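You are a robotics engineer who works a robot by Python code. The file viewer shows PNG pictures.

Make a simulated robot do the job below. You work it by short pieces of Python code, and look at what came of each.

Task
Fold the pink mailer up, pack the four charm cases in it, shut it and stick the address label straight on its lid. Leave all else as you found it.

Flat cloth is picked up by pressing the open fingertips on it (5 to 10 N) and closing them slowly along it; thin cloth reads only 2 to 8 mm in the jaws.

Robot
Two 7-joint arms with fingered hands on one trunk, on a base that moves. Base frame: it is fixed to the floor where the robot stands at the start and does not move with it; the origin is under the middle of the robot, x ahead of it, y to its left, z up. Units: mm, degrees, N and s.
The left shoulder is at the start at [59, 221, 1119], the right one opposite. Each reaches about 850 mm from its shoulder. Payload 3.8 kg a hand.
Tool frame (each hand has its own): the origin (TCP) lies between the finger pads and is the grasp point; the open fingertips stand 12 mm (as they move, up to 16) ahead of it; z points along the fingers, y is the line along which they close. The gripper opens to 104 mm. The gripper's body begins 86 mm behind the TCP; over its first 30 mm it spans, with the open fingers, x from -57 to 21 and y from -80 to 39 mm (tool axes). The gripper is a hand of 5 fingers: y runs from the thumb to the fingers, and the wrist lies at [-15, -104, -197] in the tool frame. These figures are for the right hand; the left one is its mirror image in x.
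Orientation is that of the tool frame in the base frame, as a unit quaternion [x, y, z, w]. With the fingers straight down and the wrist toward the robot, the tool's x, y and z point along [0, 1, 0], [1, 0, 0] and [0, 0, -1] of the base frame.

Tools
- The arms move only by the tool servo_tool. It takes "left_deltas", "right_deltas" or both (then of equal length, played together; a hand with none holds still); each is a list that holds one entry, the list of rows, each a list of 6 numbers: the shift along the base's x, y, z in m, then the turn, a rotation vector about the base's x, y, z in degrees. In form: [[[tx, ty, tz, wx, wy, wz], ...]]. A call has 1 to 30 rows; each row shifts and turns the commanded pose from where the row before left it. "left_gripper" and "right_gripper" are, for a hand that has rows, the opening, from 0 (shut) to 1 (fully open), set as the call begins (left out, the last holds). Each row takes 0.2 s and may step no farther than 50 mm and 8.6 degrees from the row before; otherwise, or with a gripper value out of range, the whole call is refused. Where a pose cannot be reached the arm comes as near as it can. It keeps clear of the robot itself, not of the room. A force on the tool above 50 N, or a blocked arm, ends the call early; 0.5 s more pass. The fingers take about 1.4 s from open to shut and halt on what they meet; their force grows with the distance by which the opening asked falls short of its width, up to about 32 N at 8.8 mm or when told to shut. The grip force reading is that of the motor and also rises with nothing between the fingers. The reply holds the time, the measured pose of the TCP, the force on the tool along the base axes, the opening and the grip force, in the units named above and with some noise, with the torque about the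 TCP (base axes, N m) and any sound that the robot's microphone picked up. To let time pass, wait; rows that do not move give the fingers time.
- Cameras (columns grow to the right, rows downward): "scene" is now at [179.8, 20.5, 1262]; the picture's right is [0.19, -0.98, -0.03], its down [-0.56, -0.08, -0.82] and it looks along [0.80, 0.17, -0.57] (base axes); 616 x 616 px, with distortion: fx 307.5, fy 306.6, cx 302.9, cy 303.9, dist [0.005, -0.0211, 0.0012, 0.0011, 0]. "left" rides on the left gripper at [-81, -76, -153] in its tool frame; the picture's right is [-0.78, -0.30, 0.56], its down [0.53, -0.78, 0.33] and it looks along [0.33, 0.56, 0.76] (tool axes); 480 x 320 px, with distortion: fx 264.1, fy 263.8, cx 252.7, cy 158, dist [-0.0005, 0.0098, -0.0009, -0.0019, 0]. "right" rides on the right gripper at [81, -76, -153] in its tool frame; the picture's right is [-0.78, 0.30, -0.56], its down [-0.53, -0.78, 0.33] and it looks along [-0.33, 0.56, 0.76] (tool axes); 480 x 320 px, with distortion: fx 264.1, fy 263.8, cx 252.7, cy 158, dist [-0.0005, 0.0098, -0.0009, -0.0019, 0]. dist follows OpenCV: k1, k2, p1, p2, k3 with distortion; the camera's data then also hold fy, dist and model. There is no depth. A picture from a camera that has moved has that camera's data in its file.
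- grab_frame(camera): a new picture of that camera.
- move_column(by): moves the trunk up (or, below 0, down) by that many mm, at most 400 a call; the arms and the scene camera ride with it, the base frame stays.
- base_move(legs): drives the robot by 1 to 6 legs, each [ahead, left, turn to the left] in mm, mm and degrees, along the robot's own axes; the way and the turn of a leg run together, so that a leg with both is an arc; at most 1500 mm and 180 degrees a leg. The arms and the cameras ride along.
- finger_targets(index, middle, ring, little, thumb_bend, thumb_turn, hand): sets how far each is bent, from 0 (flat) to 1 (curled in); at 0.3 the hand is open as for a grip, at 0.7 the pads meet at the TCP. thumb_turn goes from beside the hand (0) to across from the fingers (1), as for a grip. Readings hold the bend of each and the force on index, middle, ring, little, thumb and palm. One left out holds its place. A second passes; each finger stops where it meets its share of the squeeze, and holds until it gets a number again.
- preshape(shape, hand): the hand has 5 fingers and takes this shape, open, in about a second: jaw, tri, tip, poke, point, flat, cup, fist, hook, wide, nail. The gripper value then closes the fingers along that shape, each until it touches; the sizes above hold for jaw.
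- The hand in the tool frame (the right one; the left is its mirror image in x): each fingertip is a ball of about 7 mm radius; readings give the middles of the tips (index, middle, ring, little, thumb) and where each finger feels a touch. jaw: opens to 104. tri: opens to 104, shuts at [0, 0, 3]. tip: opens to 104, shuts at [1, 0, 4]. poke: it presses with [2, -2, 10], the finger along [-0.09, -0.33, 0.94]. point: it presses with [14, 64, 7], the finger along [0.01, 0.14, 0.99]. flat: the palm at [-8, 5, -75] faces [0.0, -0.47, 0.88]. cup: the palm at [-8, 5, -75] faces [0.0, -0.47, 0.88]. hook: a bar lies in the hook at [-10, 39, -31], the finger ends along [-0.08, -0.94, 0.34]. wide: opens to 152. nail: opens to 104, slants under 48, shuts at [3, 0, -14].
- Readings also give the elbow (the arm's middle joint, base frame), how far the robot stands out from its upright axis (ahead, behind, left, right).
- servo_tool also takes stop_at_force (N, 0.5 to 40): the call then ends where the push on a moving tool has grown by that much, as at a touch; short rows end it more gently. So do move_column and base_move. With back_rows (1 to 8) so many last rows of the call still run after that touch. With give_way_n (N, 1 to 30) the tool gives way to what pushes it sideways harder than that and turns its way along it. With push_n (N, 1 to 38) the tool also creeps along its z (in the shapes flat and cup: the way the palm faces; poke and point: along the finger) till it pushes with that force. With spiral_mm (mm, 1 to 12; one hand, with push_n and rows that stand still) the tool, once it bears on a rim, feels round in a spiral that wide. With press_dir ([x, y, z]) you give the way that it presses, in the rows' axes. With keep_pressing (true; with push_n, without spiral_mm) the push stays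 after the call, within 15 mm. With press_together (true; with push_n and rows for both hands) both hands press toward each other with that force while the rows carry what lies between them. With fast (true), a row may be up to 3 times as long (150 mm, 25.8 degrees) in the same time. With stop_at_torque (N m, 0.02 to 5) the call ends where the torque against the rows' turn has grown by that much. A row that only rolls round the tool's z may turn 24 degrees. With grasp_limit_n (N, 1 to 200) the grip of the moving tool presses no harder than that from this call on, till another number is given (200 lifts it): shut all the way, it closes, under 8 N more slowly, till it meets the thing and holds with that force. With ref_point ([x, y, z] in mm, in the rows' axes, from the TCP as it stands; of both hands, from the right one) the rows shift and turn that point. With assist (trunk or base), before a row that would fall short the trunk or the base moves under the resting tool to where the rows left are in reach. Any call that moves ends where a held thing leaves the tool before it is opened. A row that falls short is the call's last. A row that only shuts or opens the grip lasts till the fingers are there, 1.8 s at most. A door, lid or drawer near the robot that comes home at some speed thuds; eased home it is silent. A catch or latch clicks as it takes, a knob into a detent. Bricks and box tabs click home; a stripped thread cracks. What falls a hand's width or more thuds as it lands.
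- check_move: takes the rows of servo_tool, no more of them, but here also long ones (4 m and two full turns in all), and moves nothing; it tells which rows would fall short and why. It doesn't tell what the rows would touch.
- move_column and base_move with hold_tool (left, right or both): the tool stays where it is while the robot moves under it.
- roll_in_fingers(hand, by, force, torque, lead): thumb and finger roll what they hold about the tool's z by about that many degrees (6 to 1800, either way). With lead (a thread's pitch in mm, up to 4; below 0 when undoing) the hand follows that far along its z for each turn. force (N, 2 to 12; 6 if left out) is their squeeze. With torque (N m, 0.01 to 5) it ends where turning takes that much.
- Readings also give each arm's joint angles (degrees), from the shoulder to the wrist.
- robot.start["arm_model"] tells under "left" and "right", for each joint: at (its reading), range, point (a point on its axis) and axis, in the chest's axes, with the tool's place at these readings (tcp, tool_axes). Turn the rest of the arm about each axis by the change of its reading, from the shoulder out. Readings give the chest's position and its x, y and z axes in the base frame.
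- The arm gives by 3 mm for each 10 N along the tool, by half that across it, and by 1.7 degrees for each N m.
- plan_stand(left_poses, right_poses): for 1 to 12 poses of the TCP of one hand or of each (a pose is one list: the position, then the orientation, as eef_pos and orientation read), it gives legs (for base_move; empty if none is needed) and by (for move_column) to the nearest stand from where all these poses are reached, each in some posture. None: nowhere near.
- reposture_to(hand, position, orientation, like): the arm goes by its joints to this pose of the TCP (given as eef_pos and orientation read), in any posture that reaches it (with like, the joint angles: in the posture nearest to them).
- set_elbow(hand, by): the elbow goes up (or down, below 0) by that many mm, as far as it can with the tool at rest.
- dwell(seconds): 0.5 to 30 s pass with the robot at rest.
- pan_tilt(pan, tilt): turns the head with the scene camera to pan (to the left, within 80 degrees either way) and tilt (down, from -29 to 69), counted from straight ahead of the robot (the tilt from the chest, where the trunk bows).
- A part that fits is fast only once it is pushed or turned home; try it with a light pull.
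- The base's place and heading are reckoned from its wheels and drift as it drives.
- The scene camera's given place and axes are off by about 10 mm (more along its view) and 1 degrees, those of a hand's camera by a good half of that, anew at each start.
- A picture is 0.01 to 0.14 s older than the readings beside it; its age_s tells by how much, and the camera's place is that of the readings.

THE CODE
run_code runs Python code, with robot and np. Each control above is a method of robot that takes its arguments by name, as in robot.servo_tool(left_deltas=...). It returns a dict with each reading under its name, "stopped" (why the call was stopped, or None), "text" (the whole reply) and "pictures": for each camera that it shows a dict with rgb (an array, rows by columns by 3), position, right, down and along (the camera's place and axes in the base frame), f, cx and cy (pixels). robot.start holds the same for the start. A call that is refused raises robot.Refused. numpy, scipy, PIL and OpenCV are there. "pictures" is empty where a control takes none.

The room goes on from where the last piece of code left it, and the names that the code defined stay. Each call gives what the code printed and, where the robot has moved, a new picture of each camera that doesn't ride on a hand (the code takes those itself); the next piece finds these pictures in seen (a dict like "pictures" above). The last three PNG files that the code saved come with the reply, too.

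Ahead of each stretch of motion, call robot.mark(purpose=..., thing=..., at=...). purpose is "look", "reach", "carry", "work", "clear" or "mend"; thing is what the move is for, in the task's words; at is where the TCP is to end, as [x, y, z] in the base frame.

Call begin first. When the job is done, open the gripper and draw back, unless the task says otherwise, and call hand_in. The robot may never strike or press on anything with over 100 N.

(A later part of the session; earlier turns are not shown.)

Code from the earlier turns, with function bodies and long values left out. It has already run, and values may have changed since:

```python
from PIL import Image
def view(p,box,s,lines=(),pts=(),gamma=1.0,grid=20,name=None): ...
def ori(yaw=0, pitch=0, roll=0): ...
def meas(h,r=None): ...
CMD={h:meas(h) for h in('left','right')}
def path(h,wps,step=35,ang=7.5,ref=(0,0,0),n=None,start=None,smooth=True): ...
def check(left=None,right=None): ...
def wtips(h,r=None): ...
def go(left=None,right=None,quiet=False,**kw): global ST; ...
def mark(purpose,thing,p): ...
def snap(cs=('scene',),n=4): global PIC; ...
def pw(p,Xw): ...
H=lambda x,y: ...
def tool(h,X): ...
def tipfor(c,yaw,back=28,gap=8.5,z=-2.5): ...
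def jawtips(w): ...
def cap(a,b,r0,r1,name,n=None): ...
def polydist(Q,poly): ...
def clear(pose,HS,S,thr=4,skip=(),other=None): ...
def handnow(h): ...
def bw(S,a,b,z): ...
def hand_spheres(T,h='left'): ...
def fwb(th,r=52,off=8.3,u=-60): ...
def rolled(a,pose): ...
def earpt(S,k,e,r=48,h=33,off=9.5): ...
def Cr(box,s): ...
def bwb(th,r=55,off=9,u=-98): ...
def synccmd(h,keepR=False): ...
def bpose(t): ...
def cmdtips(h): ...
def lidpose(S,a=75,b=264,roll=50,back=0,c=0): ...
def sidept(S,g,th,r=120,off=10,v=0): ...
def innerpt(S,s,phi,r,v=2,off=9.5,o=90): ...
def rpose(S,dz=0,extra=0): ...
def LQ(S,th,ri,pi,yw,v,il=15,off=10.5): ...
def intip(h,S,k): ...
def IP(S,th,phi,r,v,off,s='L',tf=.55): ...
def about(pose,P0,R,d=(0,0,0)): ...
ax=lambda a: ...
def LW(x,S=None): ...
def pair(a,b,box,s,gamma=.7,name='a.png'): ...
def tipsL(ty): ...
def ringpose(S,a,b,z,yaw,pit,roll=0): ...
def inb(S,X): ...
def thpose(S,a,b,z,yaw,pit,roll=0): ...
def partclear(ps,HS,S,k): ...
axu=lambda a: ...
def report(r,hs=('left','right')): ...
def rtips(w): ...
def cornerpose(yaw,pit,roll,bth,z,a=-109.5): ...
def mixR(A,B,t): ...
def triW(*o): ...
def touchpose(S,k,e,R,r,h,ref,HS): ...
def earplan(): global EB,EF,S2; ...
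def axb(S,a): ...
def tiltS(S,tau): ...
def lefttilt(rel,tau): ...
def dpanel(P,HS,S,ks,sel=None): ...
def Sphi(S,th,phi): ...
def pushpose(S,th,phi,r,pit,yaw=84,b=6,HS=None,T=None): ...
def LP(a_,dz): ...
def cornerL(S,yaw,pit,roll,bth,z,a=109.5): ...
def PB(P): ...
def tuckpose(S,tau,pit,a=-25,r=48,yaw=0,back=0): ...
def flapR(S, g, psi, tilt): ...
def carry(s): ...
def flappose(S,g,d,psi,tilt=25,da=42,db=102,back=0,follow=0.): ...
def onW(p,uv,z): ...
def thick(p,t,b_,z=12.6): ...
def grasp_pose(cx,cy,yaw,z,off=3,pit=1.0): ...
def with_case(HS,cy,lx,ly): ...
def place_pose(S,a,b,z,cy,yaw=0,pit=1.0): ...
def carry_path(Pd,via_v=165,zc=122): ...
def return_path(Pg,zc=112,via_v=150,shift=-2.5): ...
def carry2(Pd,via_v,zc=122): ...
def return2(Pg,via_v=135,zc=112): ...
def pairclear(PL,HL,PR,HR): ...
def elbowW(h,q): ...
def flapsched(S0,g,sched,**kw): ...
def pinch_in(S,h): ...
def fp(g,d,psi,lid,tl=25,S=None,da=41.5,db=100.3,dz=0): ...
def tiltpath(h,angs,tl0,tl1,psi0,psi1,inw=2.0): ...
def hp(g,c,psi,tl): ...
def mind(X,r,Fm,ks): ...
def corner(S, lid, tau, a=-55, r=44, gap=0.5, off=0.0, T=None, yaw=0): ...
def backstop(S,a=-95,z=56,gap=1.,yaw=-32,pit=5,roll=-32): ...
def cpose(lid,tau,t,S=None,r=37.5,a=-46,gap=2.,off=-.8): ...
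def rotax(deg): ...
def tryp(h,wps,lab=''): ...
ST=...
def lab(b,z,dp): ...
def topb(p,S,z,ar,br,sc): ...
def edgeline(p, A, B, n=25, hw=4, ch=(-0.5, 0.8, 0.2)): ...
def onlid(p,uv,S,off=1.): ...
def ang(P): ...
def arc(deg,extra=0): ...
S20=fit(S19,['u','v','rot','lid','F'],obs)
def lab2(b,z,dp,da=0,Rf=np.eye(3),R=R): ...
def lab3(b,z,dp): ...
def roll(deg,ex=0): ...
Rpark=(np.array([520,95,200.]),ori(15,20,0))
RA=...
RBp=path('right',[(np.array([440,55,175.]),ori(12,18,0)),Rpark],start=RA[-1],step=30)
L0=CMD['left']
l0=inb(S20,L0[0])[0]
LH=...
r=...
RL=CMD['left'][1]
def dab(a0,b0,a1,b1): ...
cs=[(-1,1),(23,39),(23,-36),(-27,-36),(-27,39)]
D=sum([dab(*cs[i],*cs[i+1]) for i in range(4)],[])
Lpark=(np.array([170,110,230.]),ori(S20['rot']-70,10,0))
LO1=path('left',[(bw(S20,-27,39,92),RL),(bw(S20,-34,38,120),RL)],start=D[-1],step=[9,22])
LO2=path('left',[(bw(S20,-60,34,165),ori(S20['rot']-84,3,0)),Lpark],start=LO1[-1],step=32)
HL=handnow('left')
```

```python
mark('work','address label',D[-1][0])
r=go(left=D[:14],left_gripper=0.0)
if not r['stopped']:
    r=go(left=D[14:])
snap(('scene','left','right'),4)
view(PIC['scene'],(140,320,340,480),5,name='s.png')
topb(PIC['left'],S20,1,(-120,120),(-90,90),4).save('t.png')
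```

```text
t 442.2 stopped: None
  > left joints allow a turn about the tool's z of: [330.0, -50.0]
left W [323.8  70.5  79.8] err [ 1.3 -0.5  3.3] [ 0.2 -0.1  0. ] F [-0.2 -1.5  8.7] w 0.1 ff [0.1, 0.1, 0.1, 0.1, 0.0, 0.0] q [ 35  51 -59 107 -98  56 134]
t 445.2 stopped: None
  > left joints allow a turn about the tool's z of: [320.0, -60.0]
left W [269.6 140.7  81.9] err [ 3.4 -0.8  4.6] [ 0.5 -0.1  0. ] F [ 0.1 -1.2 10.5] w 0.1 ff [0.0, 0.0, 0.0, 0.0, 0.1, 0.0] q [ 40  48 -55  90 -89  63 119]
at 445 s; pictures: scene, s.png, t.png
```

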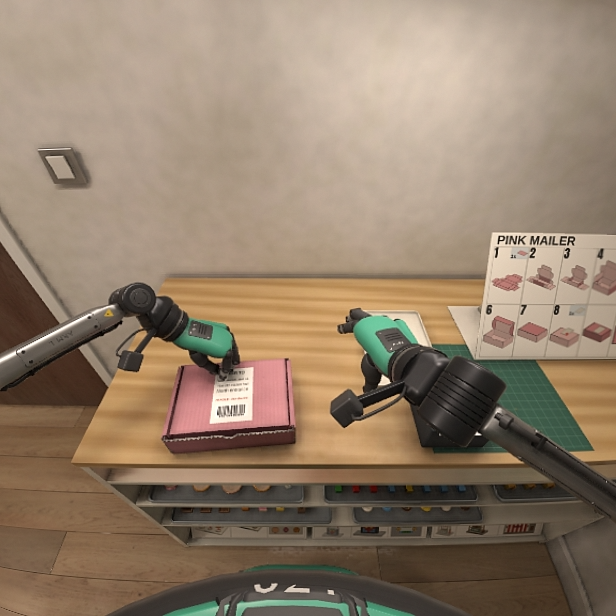

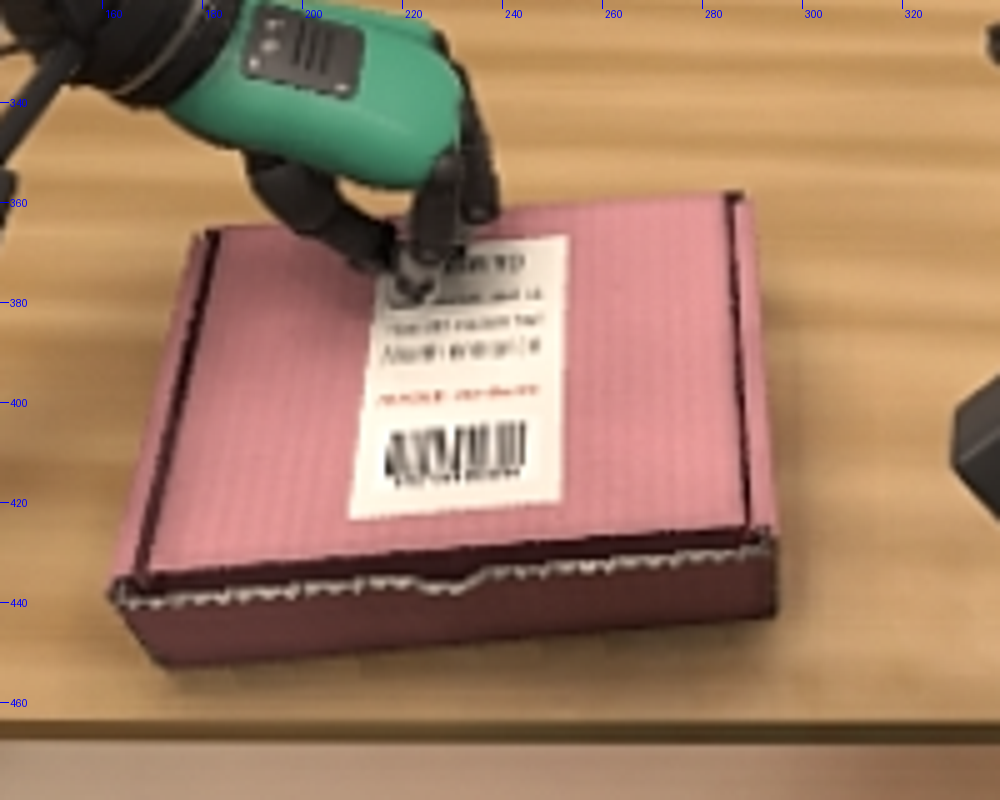

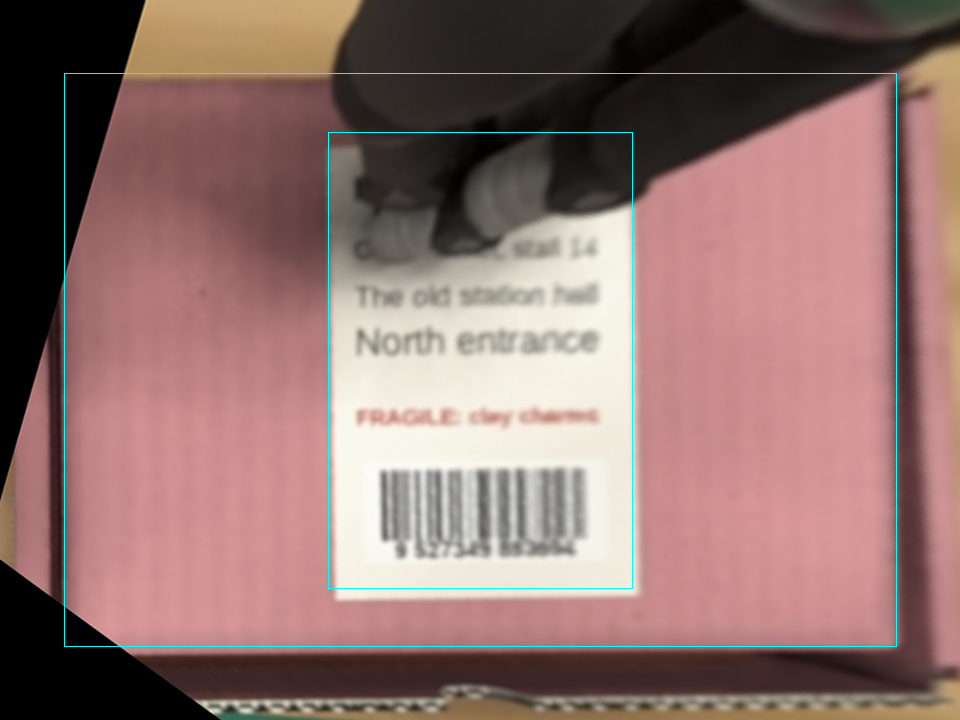

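```python
mark('clear','address label',Lpark[0])
r=go(left=LO1,left_gripper=0.0,quiet=True)
print(r['stopped'])
if not r['stopped']:
    r=go(left=LO2,left_gripper=1.0)
report(ST,['right'])
snap(('scene','left','right'),6)
view(PIC['scene'],(140,320,340,480),5,name='s.png')
view(PIC['left'],(0,0,480,320),2,name='l.png')
topb(PIC['scene'],S20,1,(-120,120),(-90,90),4).save('t.png')
```

```text
None
t 448.4 stopped: None
  > left joints allow a turn about the tool's z of: [320.0, -20.0]
left W [169.8 107.6 228.2] err [-0.2 -2.4 -1.8] [-0.1  0.3 -0. ] F [-0.3  0.  -0.3] w 98.4 ff [0.1, 0.0, 0.1, 0.0, 0.0, 0.0] q [ 30  83 -39 112 -63  50 127]
t 448.4 stopped: None
  > left joints allow a turn about the tool's z of: [320.0, -20.0]
right W [520.4  94.6 198.3] err [ 0.4 -0.4 -1.7] [ 0.2  0.3 -0.2] F [-0.6 -0.9  0.3] w 98.2 ff [0.1, 0.0, 0.1, 0.0, 0.0, 0.0] q [  8  46 -39 139   2 -66  48]
at 448 s; pictures: scene, s.png, l.png, t.png
```

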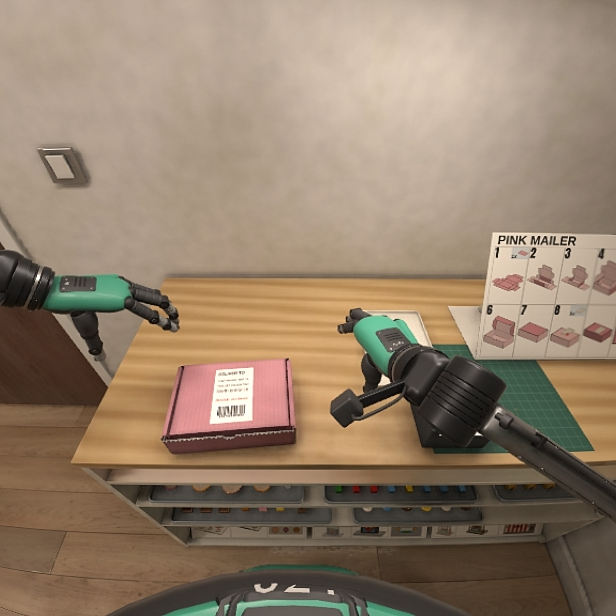

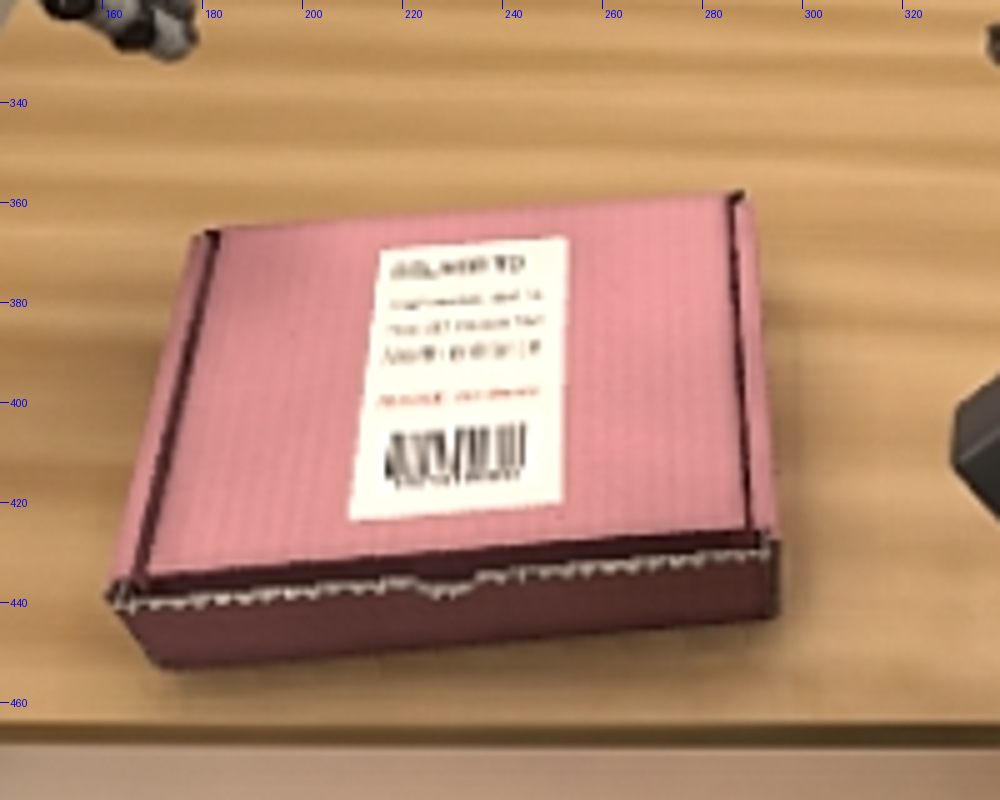

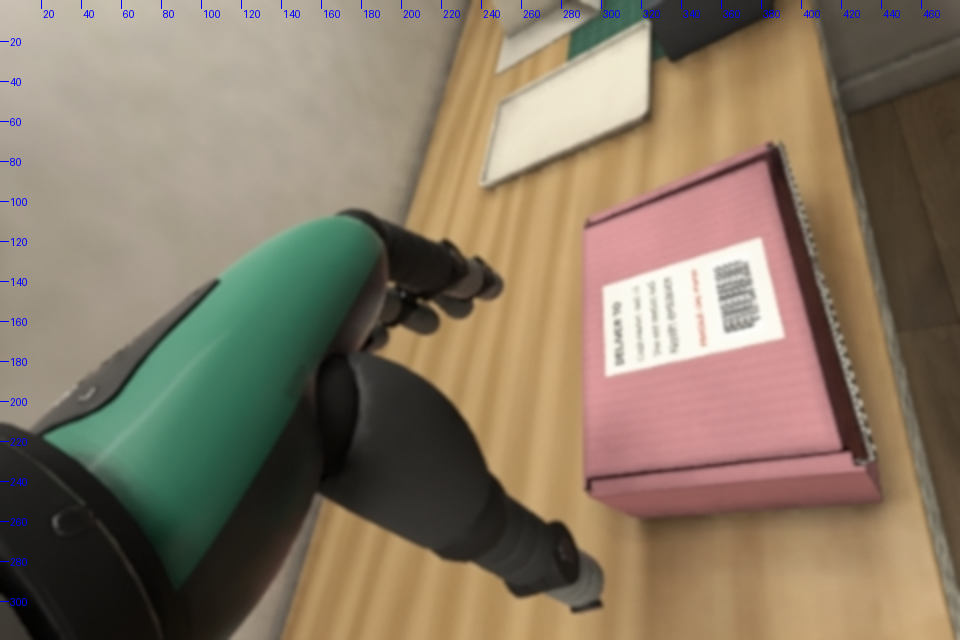

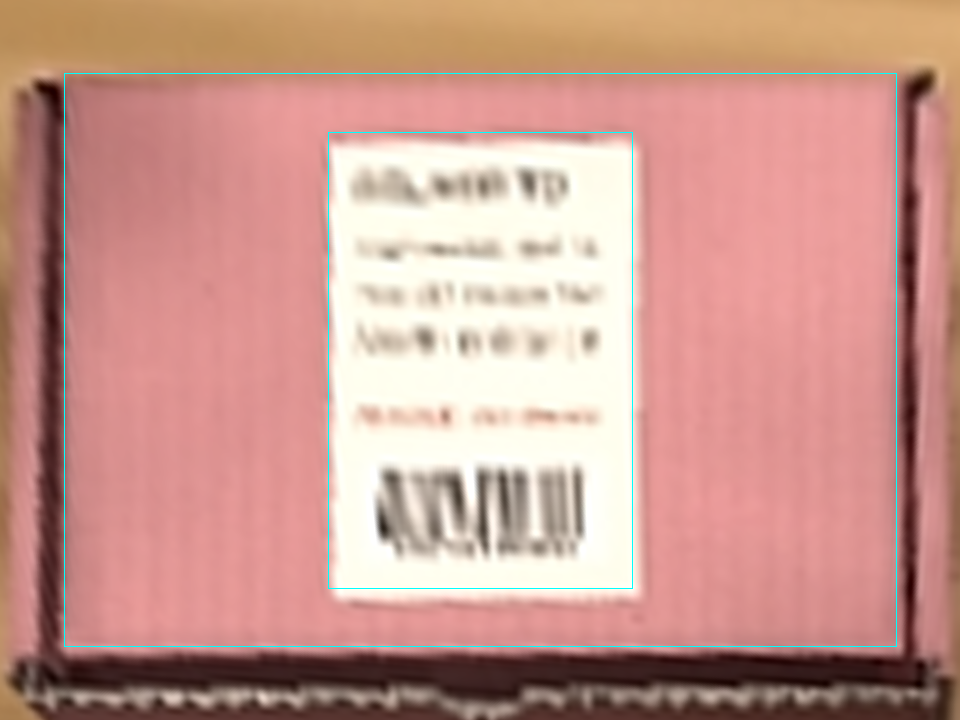

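```python
P0_=PIC['scene']['rgb'].astype(float).copy()
r=robot.dwell(seconds=3);ST=r;print(r.get('heard'))
snap(('scene','left','right'),6)
sc=PIC['scene']
print('change in box region',np.abs(sc['rgb'].astype(float)-P0_)[350:455,155:300].mean())
px=lambda x,y:(140+x/5-.5,320+y/5-.5)
E={'label left':(px(380,270),px(353,505)),'label right':(px(567,255),px(563,485)),'label far':(px(398,249),px(552,239)),'label near':(px(368,518),px(545,502))}
for k,(A,B) in E.items(): print(k,ang(onlid(sc,edgeline(sc,A,B,hw=2.5),S20)))
for k,(A,B) in {'lid front':(px(170,574),px(725,530)),'lid left':(px(216,250),px(153,555)),'lid right':(px(727,220),px(745,510))}.items(): print(k,ang(onlid(sc,edgeline(sc,A,B,hw=1.5,ch=(1,0,0)),S20)))
view(sc,(470,225,616,370),7,name='s.png',grid=0)
view(PIC['left'],(280,60,460,270),5,name='l.png',grid=0)
Image.fromarray(robot.start['pictures']['scene']['rgb'].astype(np.uint8)).save('st.png')
```

```text
None
change in box region 0.7640941434044882
label left (0.4, [-37.2, -6.4], 0.25)
label right (0.13, [39.0, -5.1], 0.24)
label far (0.23, [0.7, 54.4], 0.27)
label near (0.66, [1.9, -59.5], 0.17)
lid front (0.07, [0.0, -73.6], 0.26)
lid left (-0.38, [-104.5, -6.7], 0.14)
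lid right (0.3, [105.2, -7.7], 0.15)
at 451 s; pictures: scene, s.png, l.png, st.png
```

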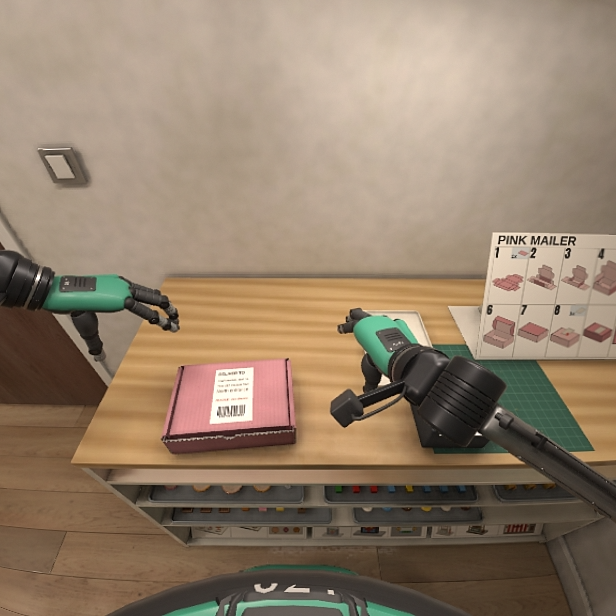

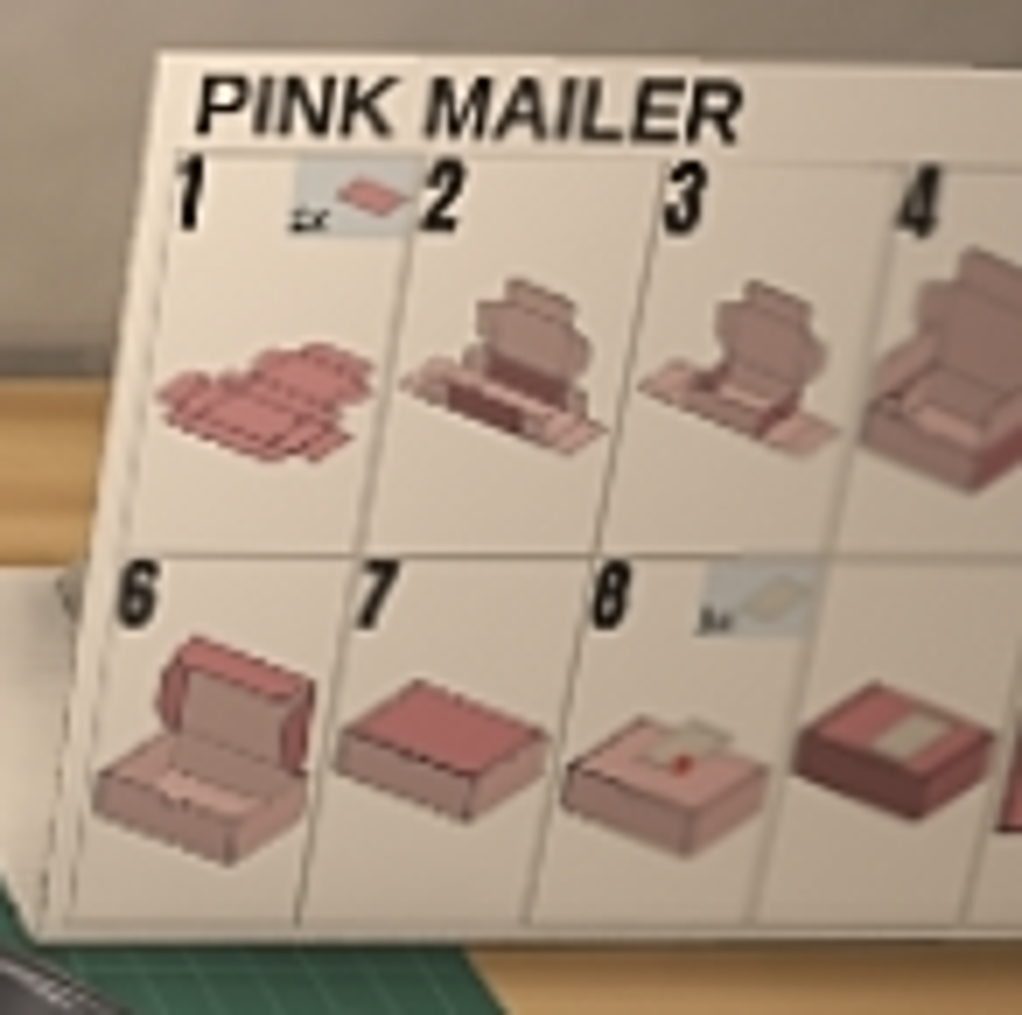

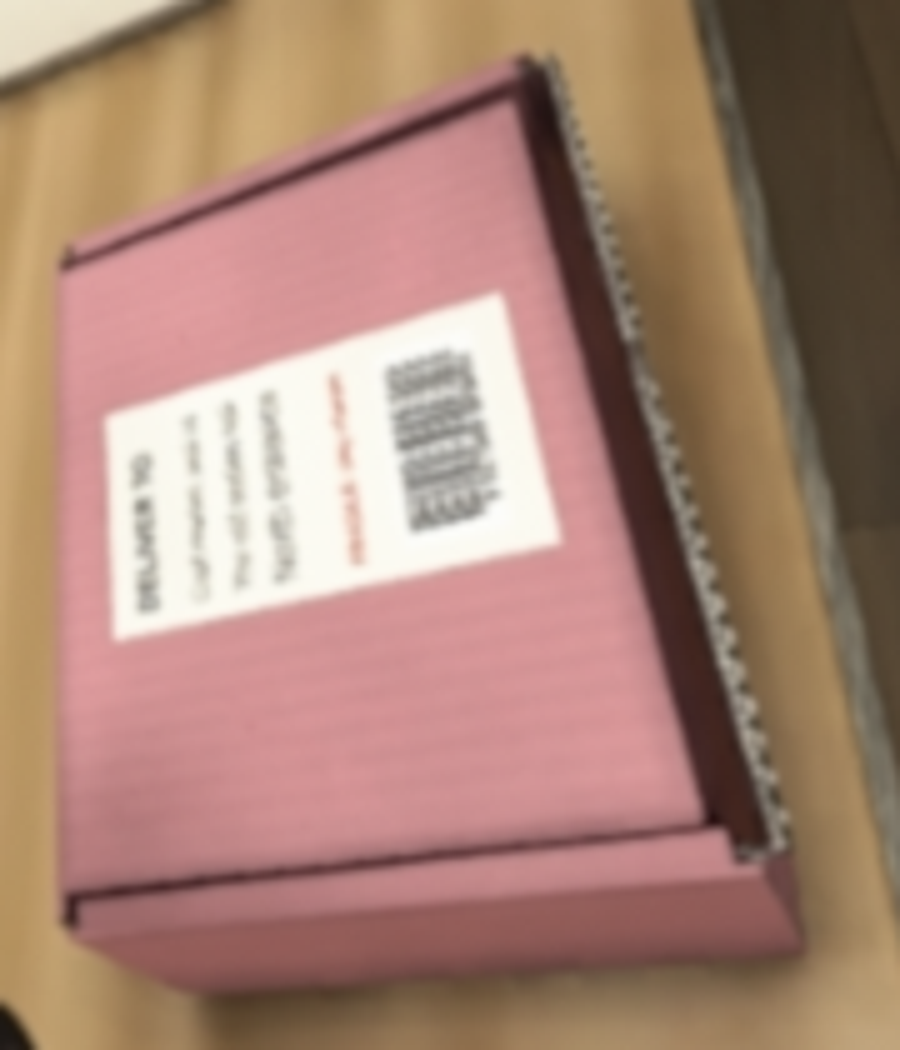

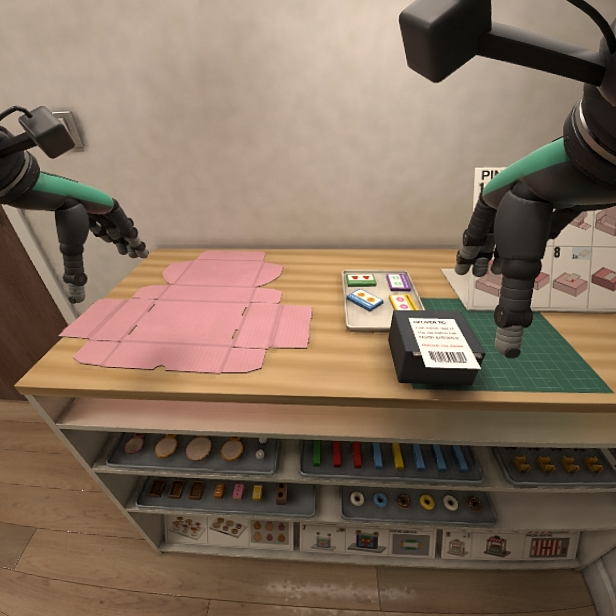

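Request:
hand_in()

```text
Handed in.
```

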